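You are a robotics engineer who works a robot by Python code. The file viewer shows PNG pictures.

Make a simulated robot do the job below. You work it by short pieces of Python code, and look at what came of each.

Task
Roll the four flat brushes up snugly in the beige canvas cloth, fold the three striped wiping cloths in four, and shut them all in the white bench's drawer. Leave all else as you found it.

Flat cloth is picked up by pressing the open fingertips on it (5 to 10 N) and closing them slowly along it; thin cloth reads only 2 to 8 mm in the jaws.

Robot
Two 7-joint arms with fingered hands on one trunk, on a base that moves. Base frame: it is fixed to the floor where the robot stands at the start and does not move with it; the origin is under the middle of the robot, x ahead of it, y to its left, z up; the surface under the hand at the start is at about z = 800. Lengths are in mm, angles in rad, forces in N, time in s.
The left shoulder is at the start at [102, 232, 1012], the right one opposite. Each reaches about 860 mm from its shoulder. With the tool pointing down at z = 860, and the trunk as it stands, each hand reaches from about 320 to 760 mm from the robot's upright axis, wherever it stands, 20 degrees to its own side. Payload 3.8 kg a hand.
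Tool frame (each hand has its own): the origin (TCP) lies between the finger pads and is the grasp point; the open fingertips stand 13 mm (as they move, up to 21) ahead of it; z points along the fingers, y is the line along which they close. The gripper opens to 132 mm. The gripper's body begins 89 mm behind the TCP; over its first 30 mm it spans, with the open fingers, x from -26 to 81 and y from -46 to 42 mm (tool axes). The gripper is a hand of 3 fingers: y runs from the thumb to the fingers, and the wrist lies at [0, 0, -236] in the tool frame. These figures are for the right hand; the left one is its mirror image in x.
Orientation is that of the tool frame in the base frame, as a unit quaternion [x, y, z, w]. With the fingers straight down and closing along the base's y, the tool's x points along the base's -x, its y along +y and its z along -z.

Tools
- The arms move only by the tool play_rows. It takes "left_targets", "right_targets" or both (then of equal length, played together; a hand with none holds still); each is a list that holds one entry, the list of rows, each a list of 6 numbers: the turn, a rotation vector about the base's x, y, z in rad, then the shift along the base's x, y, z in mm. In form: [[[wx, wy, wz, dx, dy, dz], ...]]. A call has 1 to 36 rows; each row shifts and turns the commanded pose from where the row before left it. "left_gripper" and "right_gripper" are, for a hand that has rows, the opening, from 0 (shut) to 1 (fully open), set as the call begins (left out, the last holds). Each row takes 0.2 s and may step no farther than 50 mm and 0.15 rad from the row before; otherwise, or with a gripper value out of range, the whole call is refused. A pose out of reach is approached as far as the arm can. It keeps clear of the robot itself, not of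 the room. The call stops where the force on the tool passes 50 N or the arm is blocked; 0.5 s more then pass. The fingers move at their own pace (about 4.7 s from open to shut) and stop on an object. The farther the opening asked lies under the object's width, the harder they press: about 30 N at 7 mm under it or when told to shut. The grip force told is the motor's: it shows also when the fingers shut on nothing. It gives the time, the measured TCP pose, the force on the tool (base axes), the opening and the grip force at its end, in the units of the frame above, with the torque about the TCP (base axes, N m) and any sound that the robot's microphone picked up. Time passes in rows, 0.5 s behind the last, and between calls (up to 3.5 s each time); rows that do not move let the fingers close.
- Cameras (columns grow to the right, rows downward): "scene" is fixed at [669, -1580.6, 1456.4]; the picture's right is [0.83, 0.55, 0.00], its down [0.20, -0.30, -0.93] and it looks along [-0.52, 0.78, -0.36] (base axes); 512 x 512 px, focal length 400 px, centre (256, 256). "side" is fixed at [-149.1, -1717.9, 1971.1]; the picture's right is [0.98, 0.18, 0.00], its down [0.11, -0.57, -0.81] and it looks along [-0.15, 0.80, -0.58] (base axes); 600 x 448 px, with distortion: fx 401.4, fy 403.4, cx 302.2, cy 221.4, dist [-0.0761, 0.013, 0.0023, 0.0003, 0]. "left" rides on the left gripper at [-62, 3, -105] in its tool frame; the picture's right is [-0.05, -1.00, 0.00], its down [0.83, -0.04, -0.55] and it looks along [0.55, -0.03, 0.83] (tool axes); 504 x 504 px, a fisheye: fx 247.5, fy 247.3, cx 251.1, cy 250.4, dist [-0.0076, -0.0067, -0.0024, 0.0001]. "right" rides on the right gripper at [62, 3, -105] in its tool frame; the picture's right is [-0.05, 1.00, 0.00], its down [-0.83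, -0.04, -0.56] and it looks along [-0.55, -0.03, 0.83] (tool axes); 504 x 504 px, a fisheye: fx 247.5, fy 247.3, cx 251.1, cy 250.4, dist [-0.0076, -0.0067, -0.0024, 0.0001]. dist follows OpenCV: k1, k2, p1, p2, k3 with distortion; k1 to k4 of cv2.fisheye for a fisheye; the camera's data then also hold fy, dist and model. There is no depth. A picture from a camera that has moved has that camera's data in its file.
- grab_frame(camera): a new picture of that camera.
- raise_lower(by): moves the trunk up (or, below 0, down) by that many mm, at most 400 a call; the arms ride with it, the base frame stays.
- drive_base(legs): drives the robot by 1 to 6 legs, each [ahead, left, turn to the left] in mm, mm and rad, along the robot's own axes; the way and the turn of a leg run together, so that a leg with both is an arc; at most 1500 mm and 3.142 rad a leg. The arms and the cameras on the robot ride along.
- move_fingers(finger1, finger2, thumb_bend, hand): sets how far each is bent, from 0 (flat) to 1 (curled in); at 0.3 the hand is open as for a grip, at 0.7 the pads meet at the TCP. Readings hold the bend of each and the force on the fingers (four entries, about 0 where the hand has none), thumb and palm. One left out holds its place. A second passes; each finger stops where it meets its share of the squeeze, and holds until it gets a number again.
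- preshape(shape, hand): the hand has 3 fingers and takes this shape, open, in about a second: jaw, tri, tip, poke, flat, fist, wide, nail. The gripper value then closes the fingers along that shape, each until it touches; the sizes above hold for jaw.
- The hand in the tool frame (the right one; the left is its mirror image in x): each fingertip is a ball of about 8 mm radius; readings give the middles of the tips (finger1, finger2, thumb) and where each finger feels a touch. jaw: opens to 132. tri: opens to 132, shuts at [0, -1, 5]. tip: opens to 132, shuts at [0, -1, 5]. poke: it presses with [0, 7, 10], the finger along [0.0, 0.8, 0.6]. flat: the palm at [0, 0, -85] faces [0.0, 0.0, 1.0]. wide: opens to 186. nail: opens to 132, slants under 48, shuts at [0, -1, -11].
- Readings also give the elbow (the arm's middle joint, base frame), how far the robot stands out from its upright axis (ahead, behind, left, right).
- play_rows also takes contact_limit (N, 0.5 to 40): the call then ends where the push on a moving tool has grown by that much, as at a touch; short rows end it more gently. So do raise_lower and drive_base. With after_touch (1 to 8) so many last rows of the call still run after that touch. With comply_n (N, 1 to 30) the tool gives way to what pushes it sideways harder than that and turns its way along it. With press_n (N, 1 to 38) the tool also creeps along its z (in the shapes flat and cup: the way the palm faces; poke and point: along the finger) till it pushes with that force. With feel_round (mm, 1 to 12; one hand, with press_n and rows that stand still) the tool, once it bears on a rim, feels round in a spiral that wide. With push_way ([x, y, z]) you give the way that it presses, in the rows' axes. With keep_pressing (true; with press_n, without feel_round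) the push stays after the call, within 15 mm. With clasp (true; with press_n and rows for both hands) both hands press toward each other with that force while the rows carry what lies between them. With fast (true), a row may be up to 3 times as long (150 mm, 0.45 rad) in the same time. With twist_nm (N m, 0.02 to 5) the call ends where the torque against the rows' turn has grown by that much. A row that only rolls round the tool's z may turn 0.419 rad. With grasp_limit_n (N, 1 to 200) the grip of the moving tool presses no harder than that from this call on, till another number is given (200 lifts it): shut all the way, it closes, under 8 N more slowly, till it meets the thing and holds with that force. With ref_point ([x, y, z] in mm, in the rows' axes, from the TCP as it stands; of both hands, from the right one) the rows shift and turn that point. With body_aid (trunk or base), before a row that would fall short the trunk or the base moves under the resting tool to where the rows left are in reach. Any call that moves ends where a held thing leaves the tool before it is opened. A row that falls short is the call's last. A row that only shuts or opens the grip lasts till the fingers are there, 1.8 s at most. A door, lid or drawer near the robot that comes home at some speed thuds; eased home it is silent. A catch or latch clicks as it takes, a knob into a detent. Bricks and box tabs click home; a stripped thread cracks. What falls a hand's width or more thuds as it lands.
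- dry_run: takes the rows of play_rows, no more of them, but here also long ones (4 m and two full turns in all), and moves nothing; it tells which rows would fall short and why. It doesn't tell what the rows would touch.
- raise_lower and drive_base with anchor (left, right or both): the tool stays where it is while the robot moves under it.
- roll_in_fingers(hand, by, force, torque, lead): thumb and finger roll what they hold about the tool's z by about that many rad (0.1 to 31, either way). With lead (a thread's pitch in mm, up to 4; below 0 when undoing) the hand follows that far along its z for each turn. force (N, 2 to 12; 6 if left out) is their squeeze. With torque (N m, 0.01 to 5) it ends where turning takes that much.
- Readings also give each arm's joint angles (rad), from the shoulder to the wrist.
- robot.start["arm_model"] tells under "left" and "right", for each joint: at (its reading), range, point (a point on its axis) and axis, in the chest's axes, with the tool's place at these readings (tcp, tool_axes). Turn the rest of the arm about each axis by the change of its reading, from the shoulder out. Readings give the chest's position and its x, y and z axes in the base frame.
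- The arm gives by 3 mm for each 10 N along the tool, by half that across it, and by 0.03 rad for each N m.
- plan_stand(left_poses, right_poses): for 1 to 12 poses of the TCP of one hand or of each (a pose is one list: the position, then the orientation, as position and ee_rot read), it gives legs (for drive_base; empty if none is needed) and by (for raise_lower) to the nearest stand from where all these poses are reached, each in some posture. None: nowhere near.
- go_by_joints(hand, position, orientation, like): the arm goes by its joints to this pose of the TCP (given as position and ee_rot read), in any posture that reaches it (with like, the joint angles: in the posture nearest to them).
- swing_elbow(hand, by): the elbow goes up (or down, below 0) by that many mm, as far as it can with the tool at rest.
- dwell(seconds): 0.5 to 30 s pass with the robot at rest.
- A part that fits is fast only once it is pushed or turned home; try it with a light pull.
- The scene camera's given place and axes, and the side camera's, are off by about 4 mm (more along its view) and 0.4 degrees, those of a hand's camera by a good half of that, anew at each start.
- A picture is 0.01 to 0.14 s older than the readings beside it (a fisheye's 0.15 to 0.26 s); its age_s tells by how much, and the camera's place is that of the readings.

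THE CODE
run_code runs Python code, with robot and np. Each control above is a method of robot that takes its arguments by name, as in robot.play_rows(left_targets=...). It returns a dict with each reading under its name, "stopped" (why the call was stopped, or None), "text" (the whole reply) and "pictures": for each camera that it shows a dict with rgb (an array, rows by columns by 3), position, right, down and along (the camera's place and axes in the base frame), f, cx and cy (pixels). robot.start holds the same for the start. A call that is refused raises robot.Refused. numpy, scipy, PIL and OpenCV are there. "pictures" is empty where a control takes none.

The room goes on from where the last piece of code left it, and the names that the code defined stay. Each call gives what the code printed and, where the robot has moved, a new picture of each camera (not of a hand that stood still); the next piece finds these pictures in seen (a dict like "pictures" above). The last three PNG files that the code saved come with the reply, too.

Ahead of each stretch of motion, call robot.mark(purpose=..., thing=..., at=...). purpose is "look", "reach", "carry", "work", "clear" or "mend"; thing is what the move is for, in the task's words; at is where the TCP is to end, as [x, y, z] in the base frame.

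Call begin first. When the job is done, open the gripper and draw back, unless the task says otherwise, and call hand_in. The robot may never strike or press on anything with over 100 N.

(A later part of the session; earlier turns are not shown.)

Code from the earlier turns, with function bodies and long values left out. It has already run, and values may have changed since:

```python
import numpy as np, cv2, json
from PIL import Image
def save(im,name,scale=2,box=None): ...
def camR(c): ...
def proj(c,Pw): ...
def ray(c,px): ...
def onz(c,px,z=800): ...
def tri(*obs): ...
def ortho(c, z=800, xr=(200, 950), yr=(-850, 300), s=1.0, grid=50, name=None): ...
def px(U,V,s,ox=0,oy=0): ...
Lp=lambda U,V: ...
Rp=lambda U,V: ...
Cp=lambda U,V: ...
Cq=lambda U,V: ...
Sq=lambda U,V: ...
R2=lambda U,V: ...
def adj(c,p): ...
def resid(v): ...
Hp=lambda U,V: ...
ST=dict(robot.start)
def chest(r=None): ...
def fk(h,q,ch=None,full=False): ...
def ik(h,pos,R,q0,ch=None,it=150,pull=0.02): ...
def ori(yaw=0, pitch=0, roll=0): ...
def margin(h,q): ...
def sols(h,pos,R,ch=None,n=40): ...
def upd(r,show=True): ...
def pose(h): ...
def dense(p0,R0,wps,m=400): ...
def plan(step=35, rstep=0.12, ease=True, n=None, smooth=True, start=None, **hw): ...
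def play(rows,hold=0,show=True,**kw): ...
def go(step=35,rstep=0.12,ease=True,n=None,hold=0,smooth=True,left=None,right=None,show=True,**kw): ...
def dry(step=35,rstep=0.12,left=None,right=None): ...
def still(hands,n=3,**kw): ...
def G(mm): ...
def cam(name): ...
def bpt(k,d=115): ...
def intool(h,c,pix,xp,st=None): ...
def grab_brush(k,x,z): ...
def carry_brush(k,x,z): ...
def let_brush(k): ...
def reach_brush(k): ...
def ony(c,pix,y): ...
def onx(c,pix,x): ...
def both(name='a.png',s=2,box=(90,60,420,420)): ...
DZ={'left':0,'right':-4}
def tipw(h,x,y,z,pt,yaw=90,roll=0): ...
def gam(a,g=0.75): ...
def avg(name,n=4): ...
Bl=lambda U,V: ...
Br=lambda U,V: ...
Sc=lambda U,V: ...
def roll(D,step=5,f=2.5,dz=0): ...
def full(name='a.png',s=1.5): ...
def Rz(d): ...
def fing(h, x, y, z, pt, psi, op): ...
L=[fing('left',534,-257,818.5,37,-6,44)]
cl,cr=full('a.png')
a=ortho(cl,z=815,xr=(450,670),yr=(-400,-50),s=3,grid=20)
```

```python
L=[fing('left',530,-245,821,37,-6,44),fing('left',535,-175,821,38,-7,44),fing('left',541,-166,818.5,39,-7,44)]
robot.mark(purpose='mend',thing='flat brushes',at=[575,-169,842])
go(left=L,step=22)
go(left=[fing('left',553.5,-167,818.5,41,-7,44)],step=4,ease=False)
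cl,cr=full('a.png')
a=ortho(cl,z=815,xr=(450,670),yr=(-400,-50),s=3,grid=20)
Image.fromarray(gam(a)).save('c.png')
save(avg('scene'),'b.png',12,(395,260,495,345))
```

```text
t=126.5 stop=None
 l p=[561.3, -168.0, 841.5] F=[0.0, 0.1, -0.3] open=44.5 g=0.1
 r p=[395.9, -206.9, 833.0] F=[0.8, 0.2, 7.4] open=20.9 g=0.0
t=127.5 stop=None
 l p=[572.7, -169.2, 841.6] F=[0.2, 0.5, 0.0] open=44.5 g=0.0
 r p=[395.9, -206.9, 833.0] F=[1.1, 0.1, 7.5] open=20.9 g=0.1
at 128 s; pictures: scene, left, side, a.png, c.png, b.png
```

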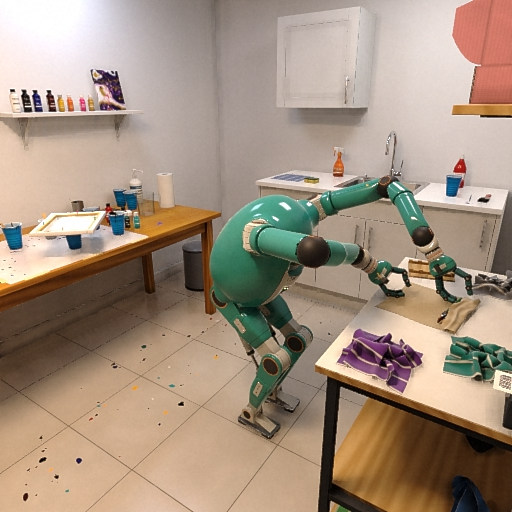

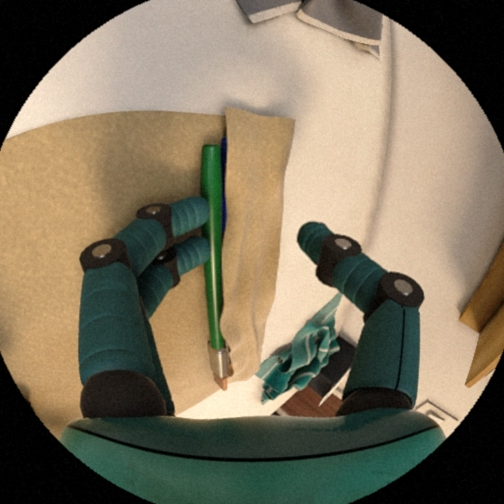

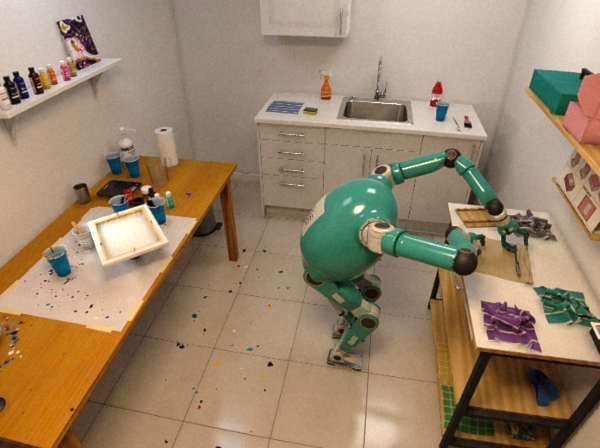

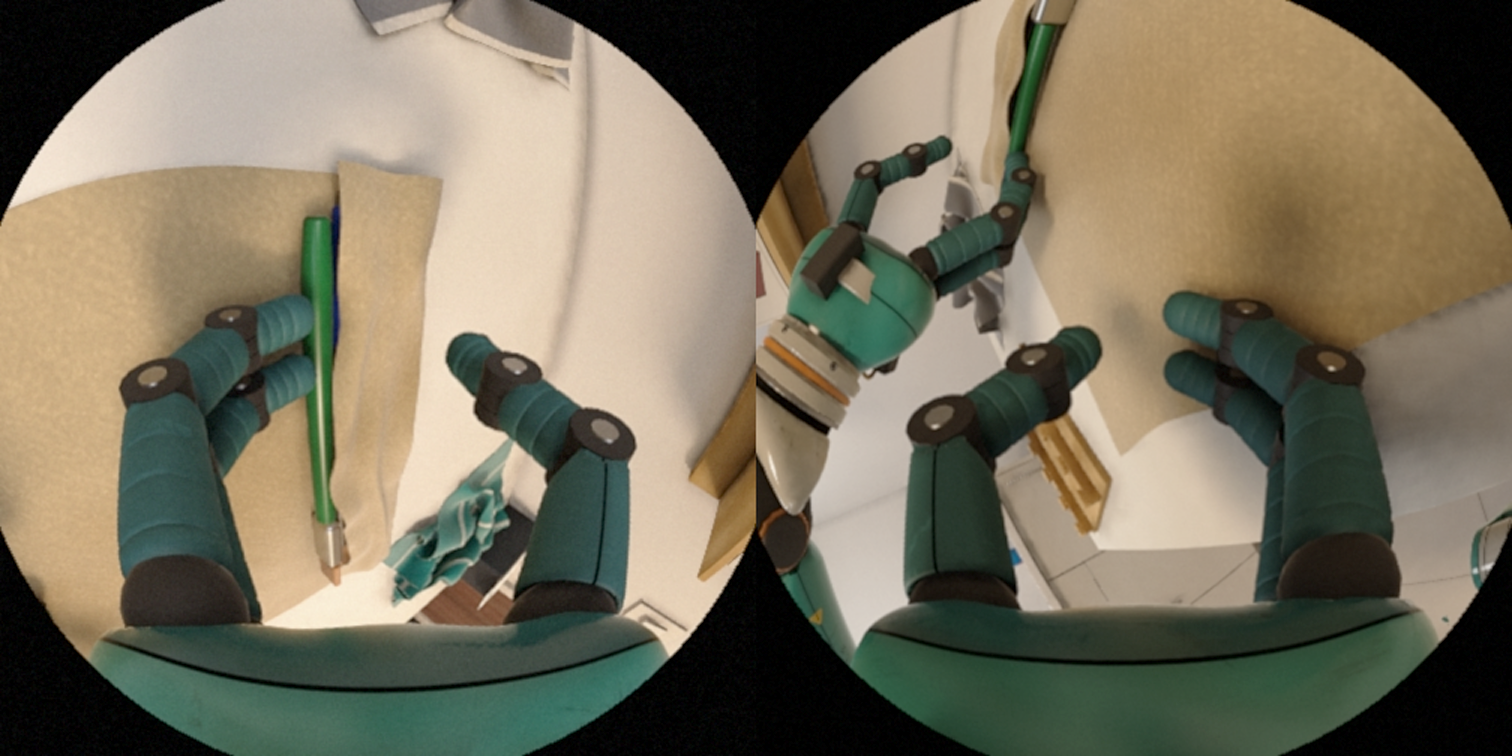

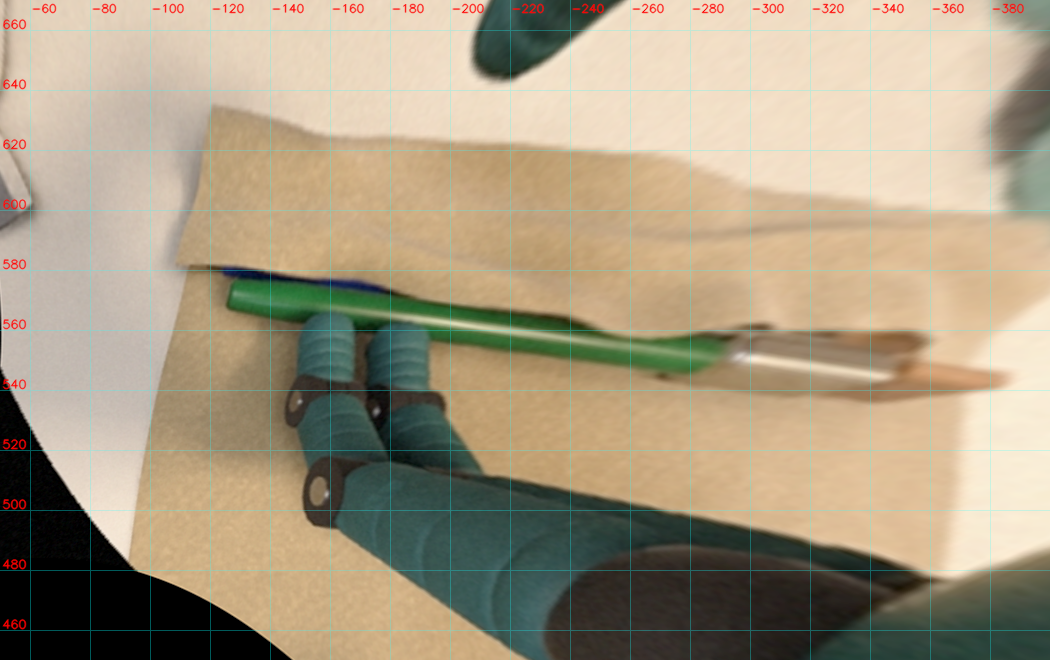

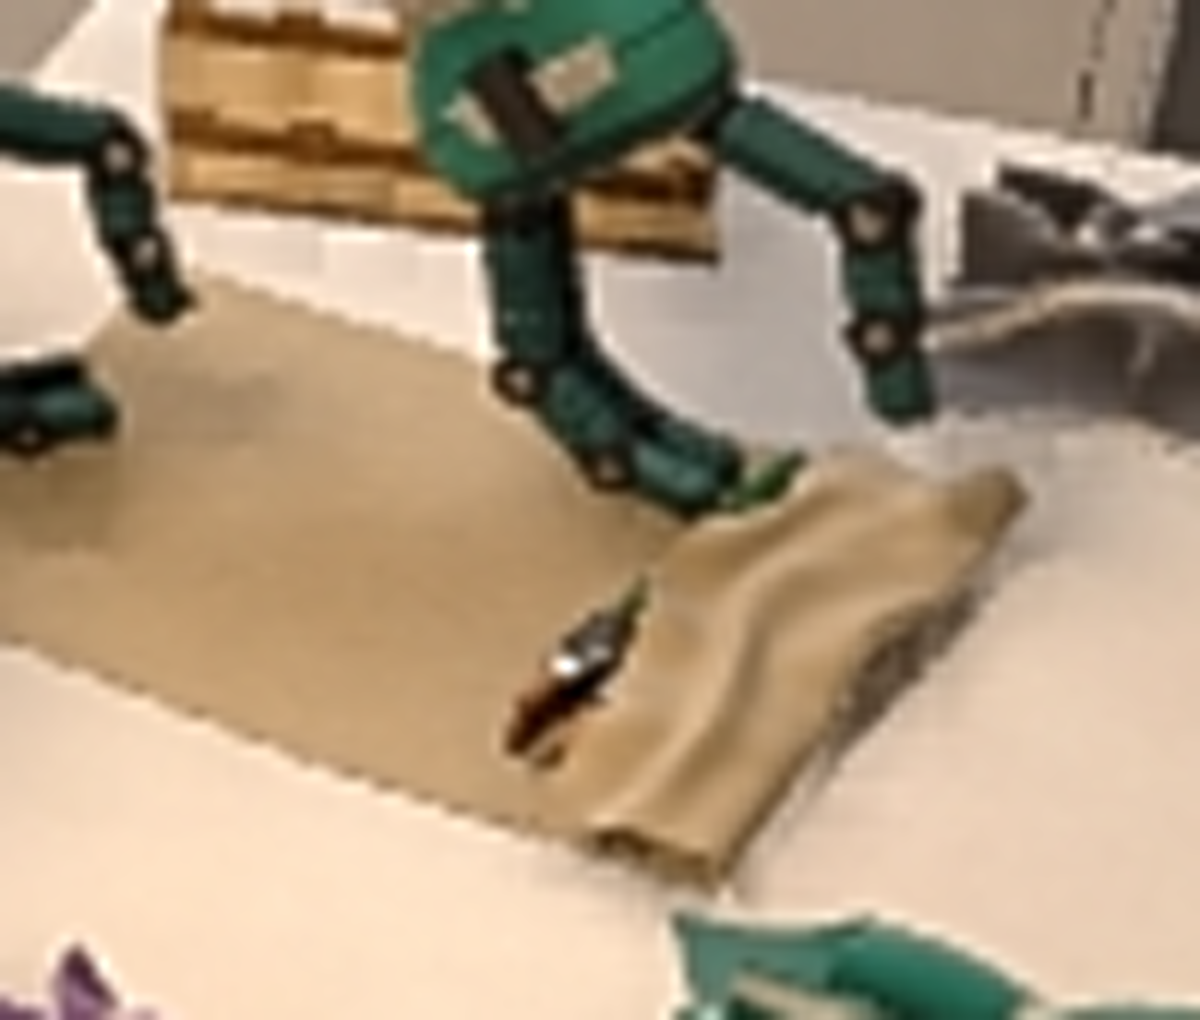

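```python
L=[fing('left',549,-172,836,43,-7,44),fing('left',585,-215,848,52,-7,44),fing('left',621,-248,836,55,-7,44),fing('left',621,-248,831,55,-7,44)]
robot.mark(purpose='work',thing='beige canvas cloth',at=L[-1][0].tolist())
go(left=L,step=22)
r=still('left',5,press_n=3.5,push_way=[0,0,-1])
rows=np.zeros((7,6)); rows[:,3]=-3.6; rows[:,4]=0.45; rows[:,5]=0.15
play({'left':rows},press_n=3.5,push_way=[0,0,-1])
cl,cr=full('a.png')
a=ortho(cl,z=815,xr=(450,670),yr=(-400,-50),s=3,grid=20);b=ortho(cr,z=808,xr=(430,650),yr=(-400,-50),s=3,grid=20)
Image.fromarray(gam(np.vstack([a,b]))).save('c.png')
save(avg('scene'),'b.png',12,(395,260,495,345))
```

```text
t=129.4 stop=None
 l p=[634.3, -250.3, 859.4] F=[0.9, 0.1, 0.3] open=44.5 g=0.0
 r p=[395.9, -206.9, 833.0] F=[0.9, 0.1, 7.5] open=21.1 g=0.1
t=130.9 stop=None
 l p=[633.9, -249.8, 854.4] F=[1.1, 0.3, 2.8] open=43.5 g=0.0
 r p=[396.0, -206.9, 833.2] F=[-0.3, 0.4, 7.2] open=20.7 g=0.1
t=132.8 stop=None
 l p=[608.4, -247.1, 856.6] F=[0.8, -0.2, 3.3] open=45.1 g=0.0
 r p=[396.0, -207.0, 833.1] F=[-0.4, 0.4, 6.8] open=20.9 g=0.0
at 133 s; pictures: scene, left, side, a.png, c.png, b.png
```

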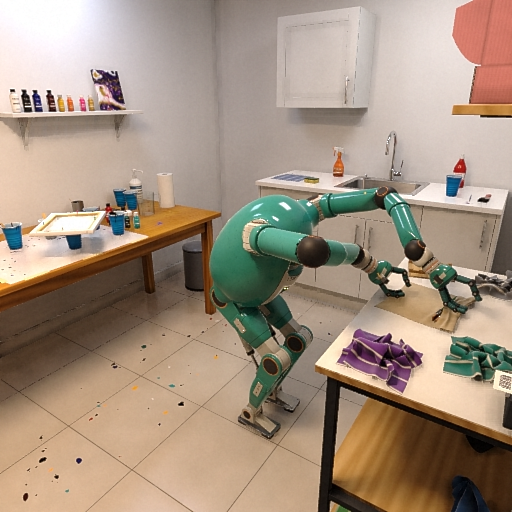

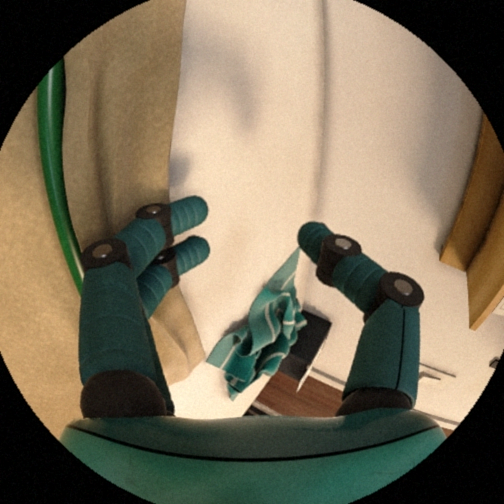

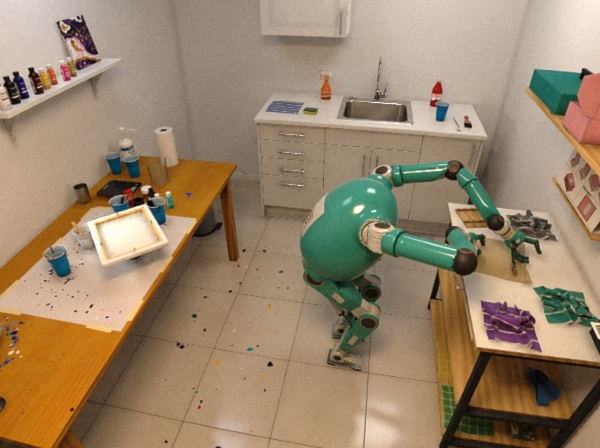

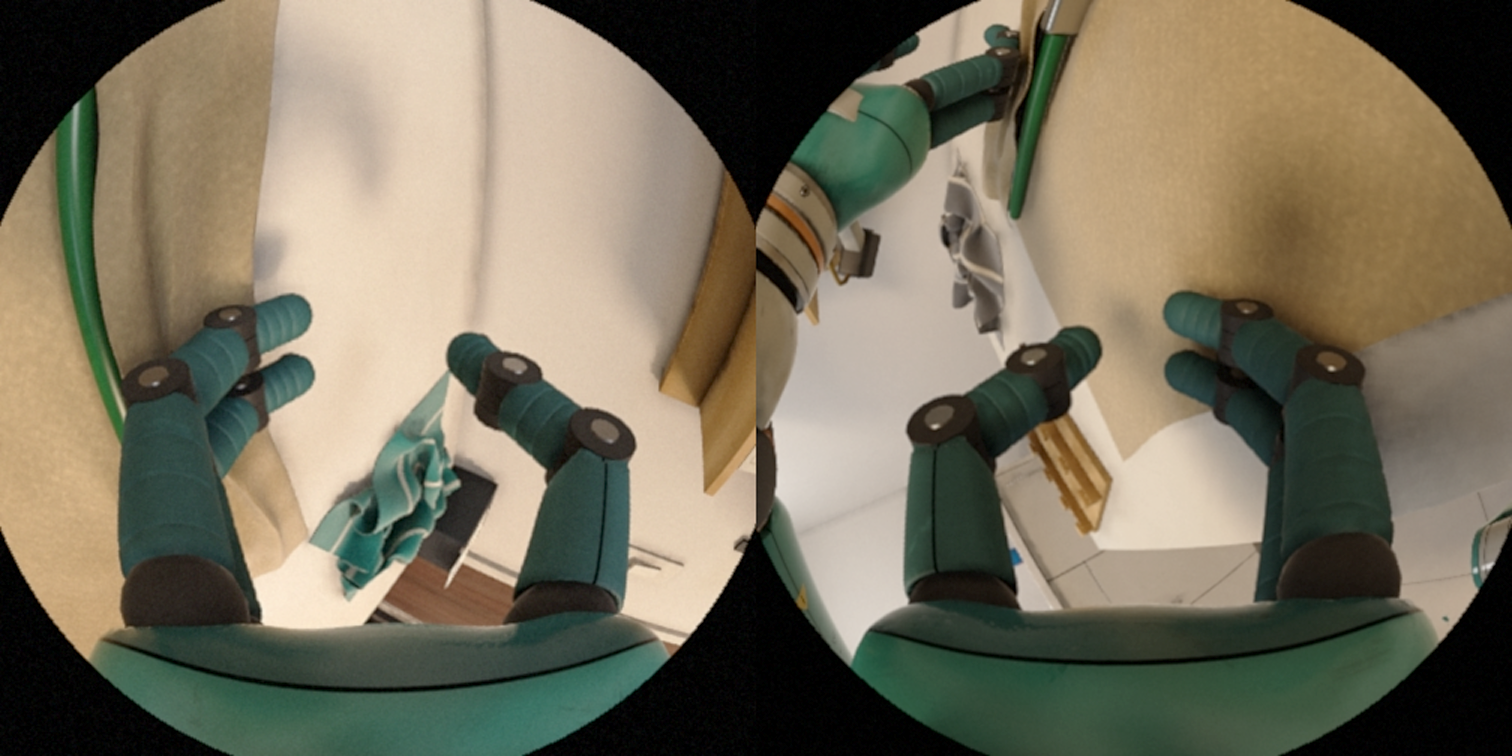

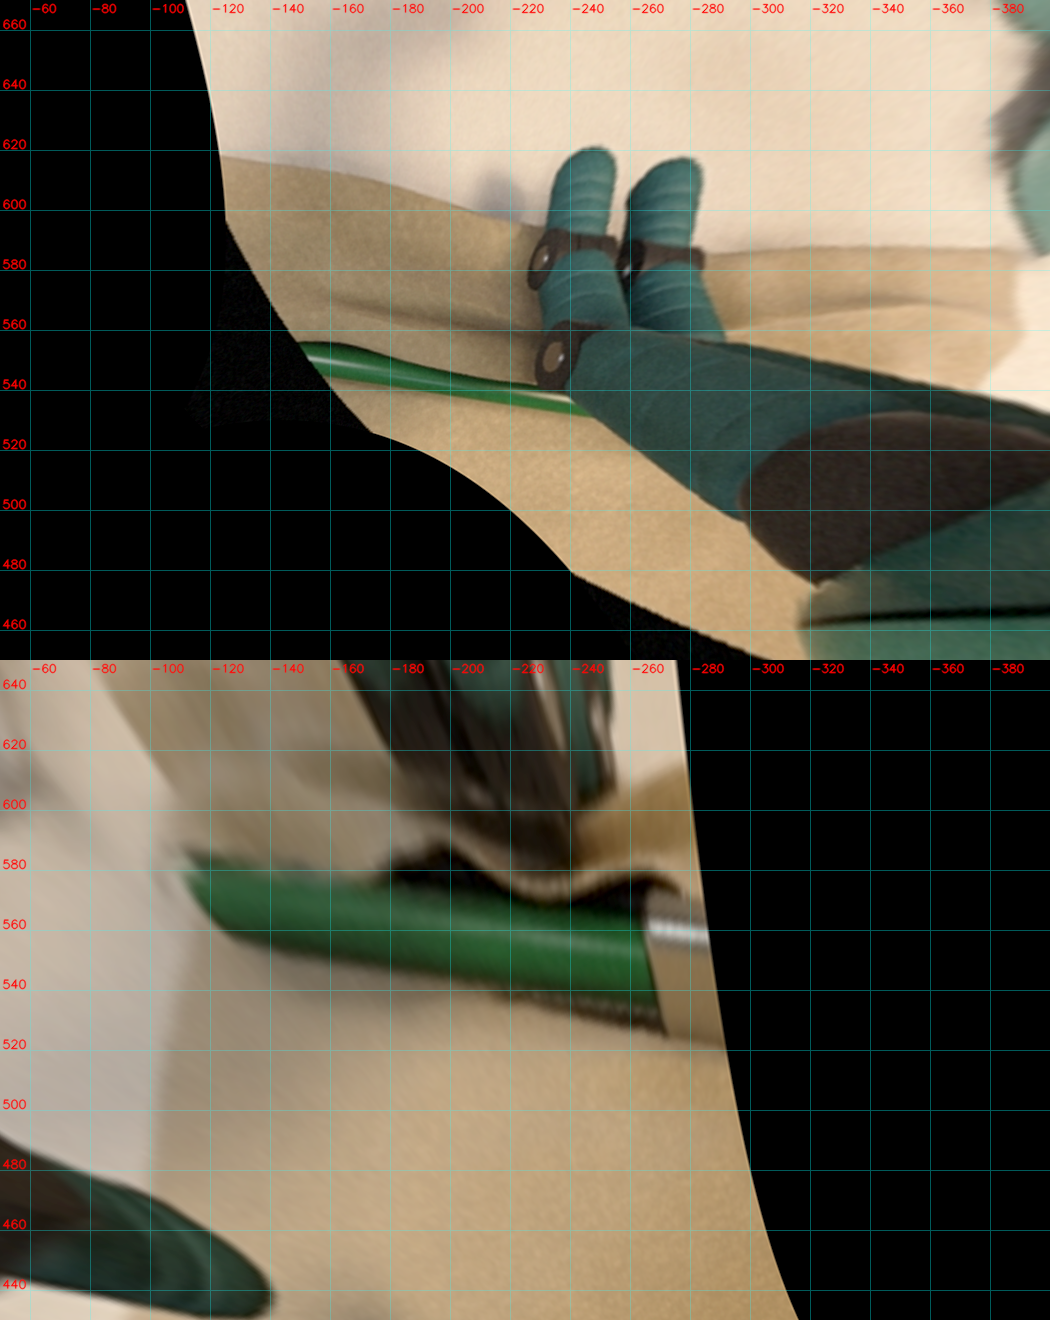

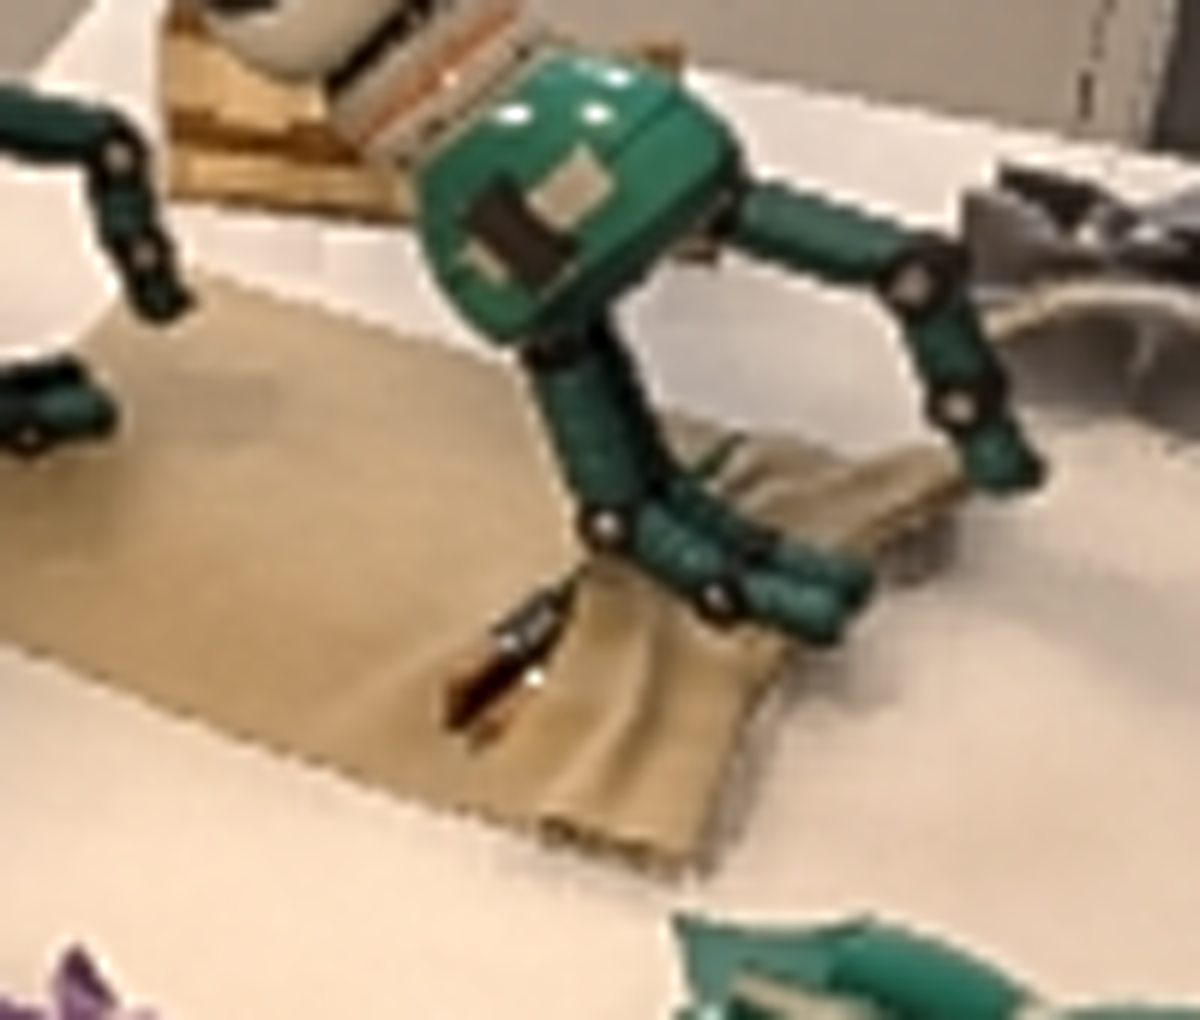

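```python
RV=Rz(-8)@ori(90,0)
L=[([600,-240,885],Rz(-7)@ori(90,48)),([500,-160,900],Rz(-7)@ori(90,25)),([390,-142,862],RV)]
R_=[([392,-215,855],Rz(30)@ori(90,50)),([378,-275,872],Rz(10)@ori(90,25)),([366,-285,858],RV)]
dry(left=L,right=R_,step=30)
robot.mark(purpose='reach',thing='beige canvas cloth',at=[388,-142,821])
go(left=L,right=R_,step=30,left_gripper=G(30),right_gripper=G(30))
r=upd(robot.drive_base(legs=[[150,0,0]],anchor='both'))
print(ST['robot x, y, heading'],ST['left_joint angles'],ST['right_joint angles'])
cl=avg('left');cr=avg('right')
a=ortho(cl,z=807,xr=(290,640),yr=(-400,-50),s=2,grid=20); b=ortho(cr,z=803,xr=(290,640),yr=(-400,-50),s=2,grid=20)
Image.fromarray(gam(np.hstack([a,b]))).save('a.png')
save(avg('scene'),'b.png',10,(365,260,495,345))
```

```text
12 rows: every row is in reach
left fingertips at the last pose, as now bent (base frame): [[362.0, -125.0, 853.0], [359.0, -149.0, 854.0], [422.0, -146.0, 855.0]]
right fingertips at the last pose, as now bent (base frame): [[346.0, -295.0, 849.0], [350.0, -271.0, 849.0], [386.0, -288.0, 850.0]]
t=135.7 stop=None
 l p=[391.1, -141.2, 859.8] F=[-0.2, -0.2, -0.2] open=30.9 g=0.1
 r p=[365.7, -285.5, 854.1] F=[0.1, 0.3, 0.1] open=29.8 g=0.1
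t=139.3 stop=None
 l p=[393.0, -142.6, 859.0] F=[0.0, 0.3, 0.4] open=30.9 g=0.0
 r p=[367.4, -285.8, 854.0] F=[0.1, 0.2, -0.1] open=29.8 g=0.0
[-18.1, -222.0, -0.001] [2.721, 1.042, -1.881, 2.115, -1.103, 1.201, 1.292] [2.489, 1.049, -1.576, 2.185, 1.93, -1.358, -1.4]
at 139 s; pictures: scene, right, left, side, a.png, b.png
```

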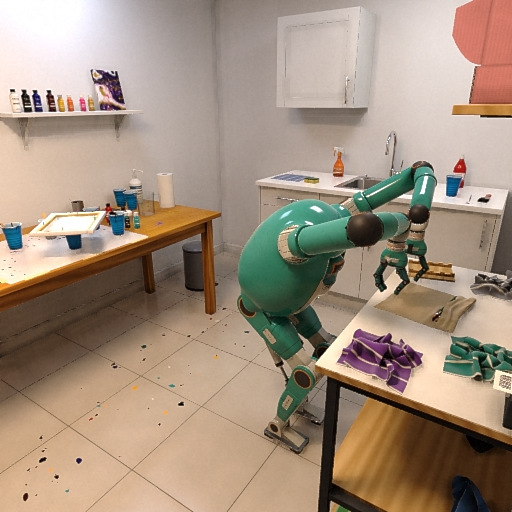

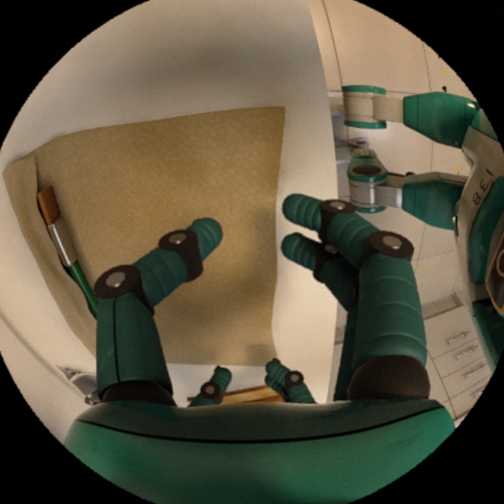

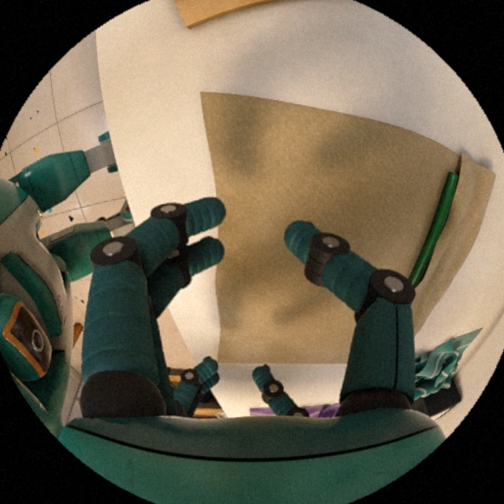

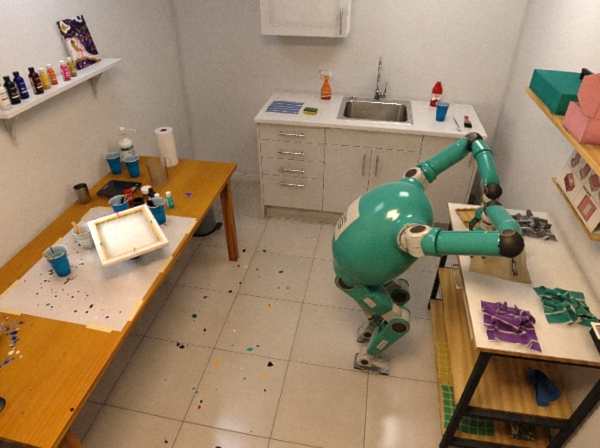

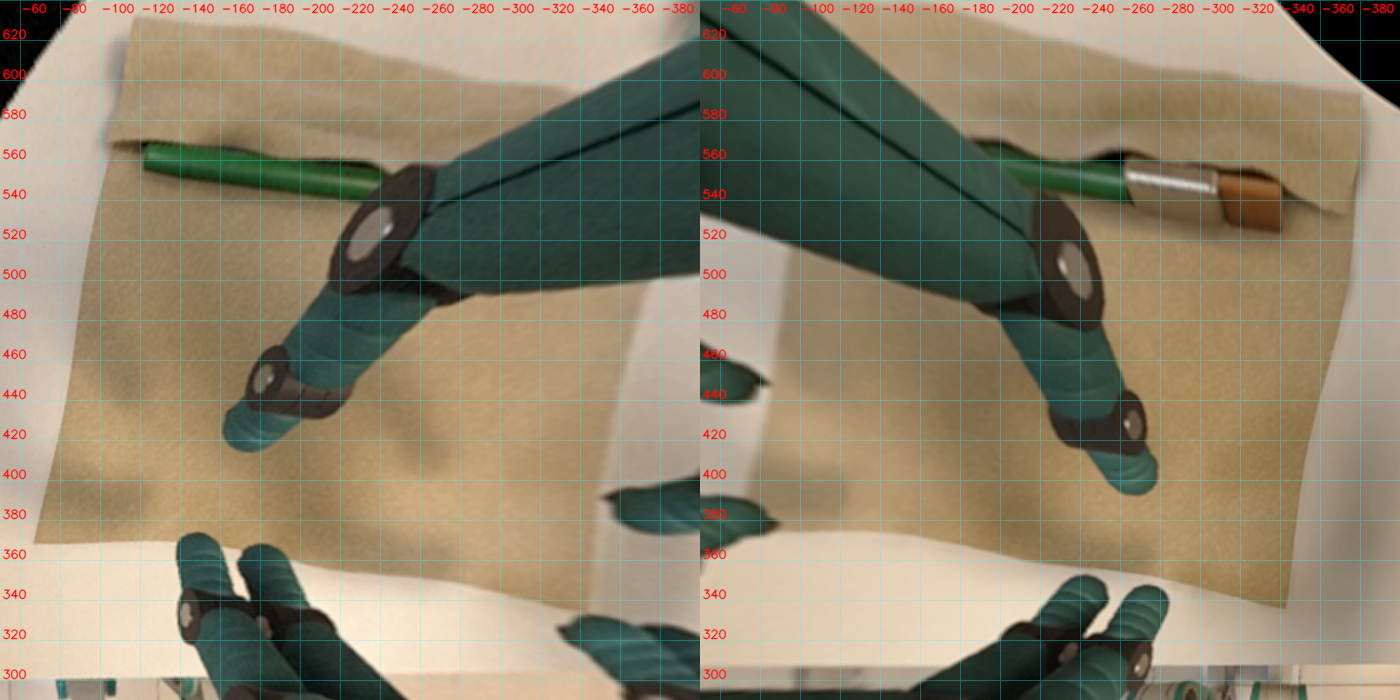

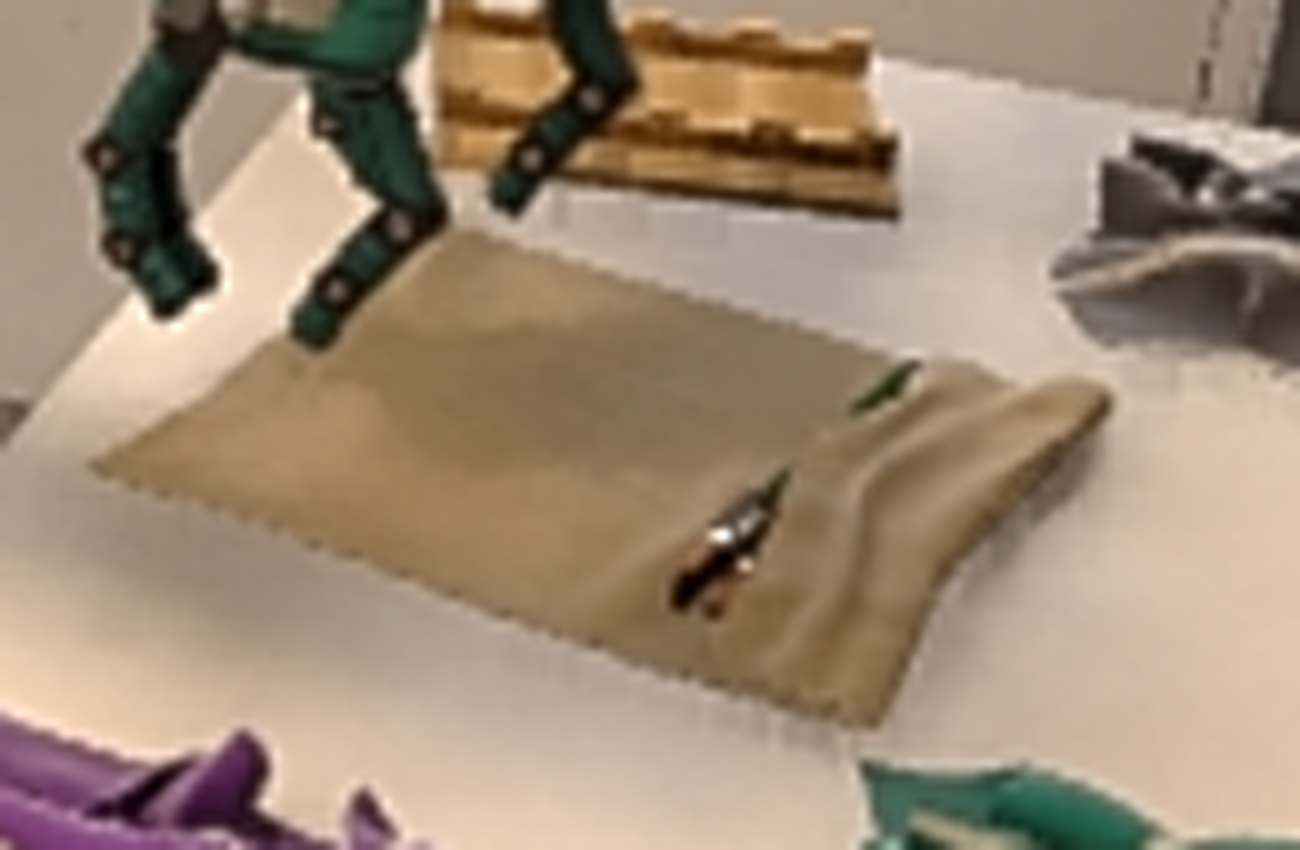

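```python
import inspect
print(pose('left'), pose('right'))
print(ST.keys())
```

```text
(array([ 393. , -142.6,  859. ]), array([[-1.41133795e-01, -9.89990511e-01,  2.00189780e-04],
       [-9.89986507e-01,  1.41133795e-01,  2.82267590e-03],
       [-2.82267590e-03,  2.00189780e-04, -9.99995996e-01]])) (array([ 367.4, -285.8,  854. ]), array([[-0.14114067, -0.98997458, -0.00544512],
       [-0.98998659,  0.14112466,  0.00322303],
       [-0.00242228,  0.00584549, -0.99997998]]))
dict_keys(['stopped', 'text', 'clock', 'left_position', 'left_ee_rot', 'left_force', 'left_wrist_torque', 'left_opening', 'left_grasp_force', 'left_shape', 'left_bend', 'left_finger forces', 'left_fingertips', 'left_joint angles', 'left_elbow', 'right_position', 'right_ee_rot', 'right_force', 'right_wrist_torque', 'right_opening', 'right_grasp_force', 'right_shape', 'right_bend', 'right_finger forces', 'right_fingertips', 'right_joint angles', 'right_elbow', 'trunk travel left (down, up)', 'robot x, y, heading', 'stands out', 'chest position', 'chest axes', 'pictures', 'arm_model', "left joints allow a turn about the tool's z of", 'left_mean force', 'left_touch', 'right_mean force', 'stopped in row 5 (left hand)', "right joints allow a turn about the tool's z of", 'right_touch', 'right_still pressing with'])
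at 139 s; pictures: none, as the robot has not moved
```

```python
cl,cr=full('a.png')
sc=avg('scene',4); sd=avg('side',4)
save(sc,'b.png',2)
a=ortho(cl,808,(300,700),(-400,0),s=1.5); b=ortho(cr,804,(300,700),(-400,0),s=1.5)
Image.fromarray(gam(np.hstack([a,b]))).save('c.png')
```

```text
at 139 s; pictures: a.png, b.png, c.png
```

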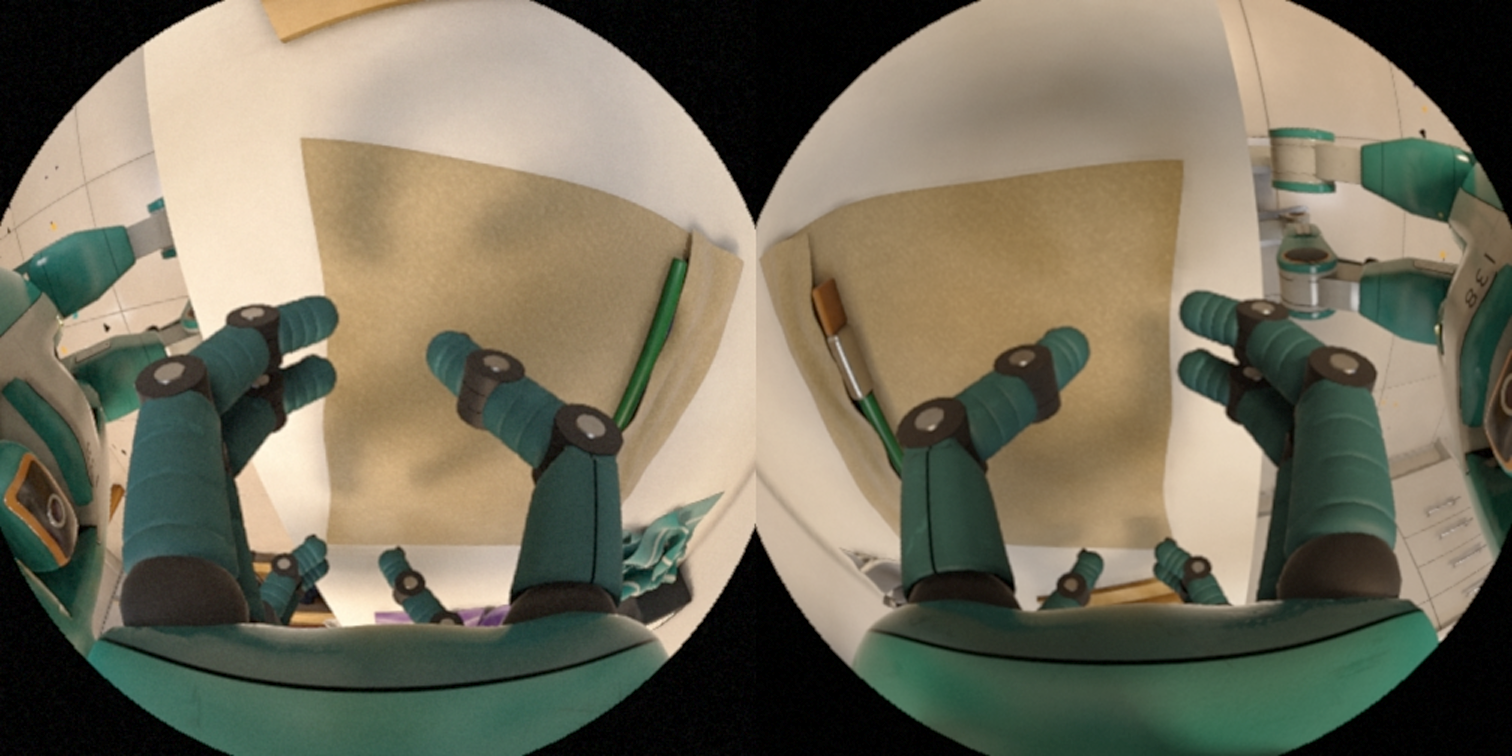

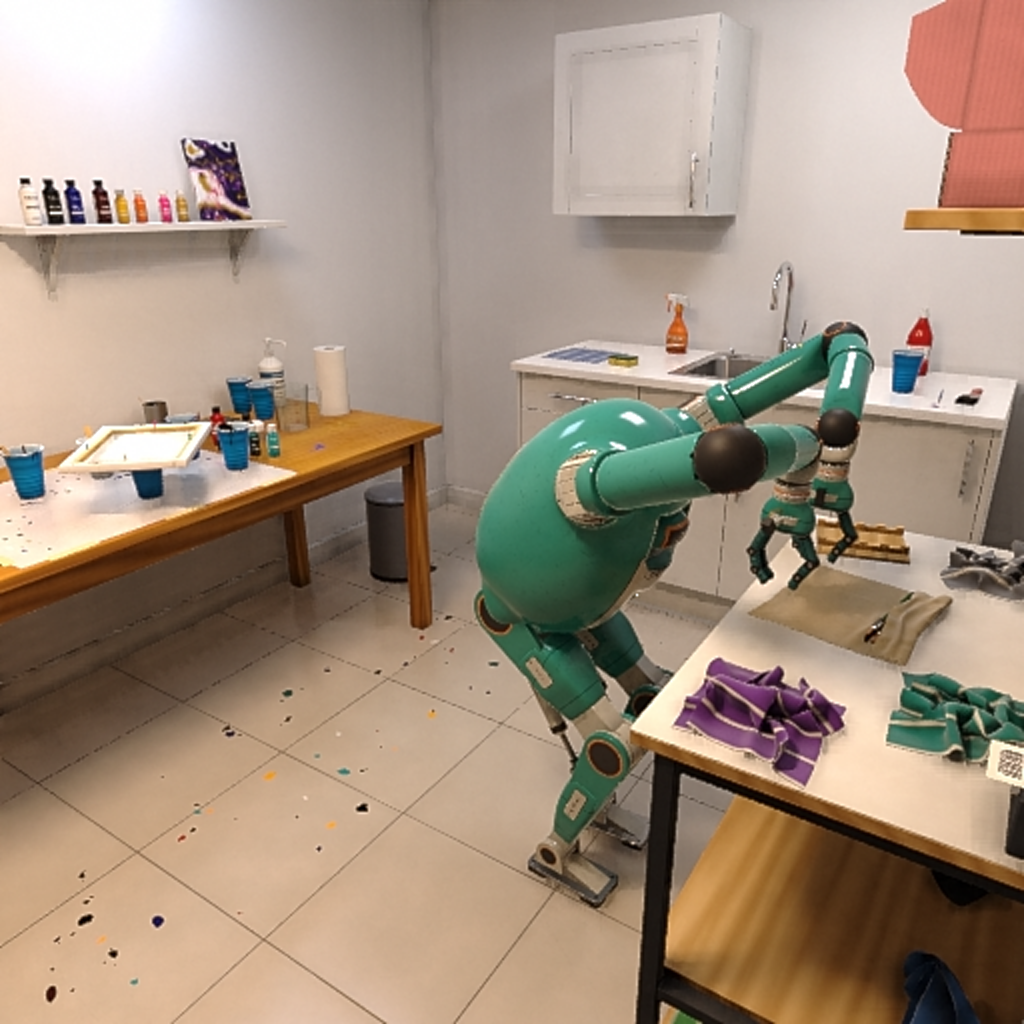

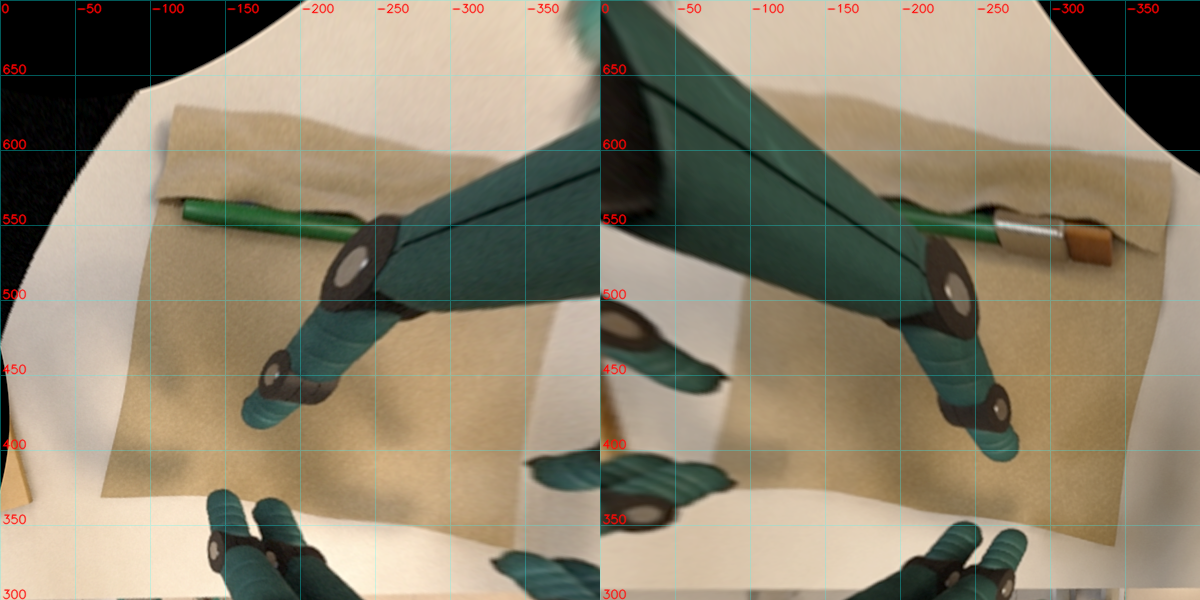

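```python
robot.mark(purpose='reach',thing='beige canvas cloth',at=[393,-143,820])
go(left=[(np.array([394,-142.6,823.5]),RV)],right=[(np.array([372,-286.3,819.5]),RV)],step=20)
still(['left','right'],5,press_n=6)
still(['left','right'],7,press_n=6,left_gripper=0,right_gripper=0,grasp_limit_n=25)
cl,cr=full('a.png')
a=ortho(cl,808,(300,700),(-400,0),s=1.5); b=ortho(cr,804,(300,700),(-400,0),s=1.5)
Image.fromarray(gam(np.hstack([a,b]))).save('c.png')
sc=avg('scene',4); save(sc,'b.png',5,(350,230,512,360))
```

```text
t=140.5 stop=None
 l p=[393.1, -142.7, 823.7] F=[-0.1, 0.1, 0.0] open=30.9 g=0.0
 r p=[371.5, -286.4, 819.9] F=[-0.1, 0.2, 0.0] open=29.8 g=0.0
t=142.0 stop=None
 l p=[393.0, -143.1, 819.2] F=[0.0, 0.8, 6.1] open=29.9 g=0.1
 r p=[371.6, -286.2, 816.2] F=[0.0, -0.4, 5.7] open=30.4 g=0.1
t=145.6 stop=None
 l p=[393.4, -143.5, 819.0] F=[-0.1, -1.8, 5.5] open=0.0 g=25.0
 r p=[371.8, -285.6, 816.7] F=[1.0, 0.9, 7.8] open=0.0 g=25.8
at 146 s; pictures: scene, right, left, side, a.png, c.png, b.png
```

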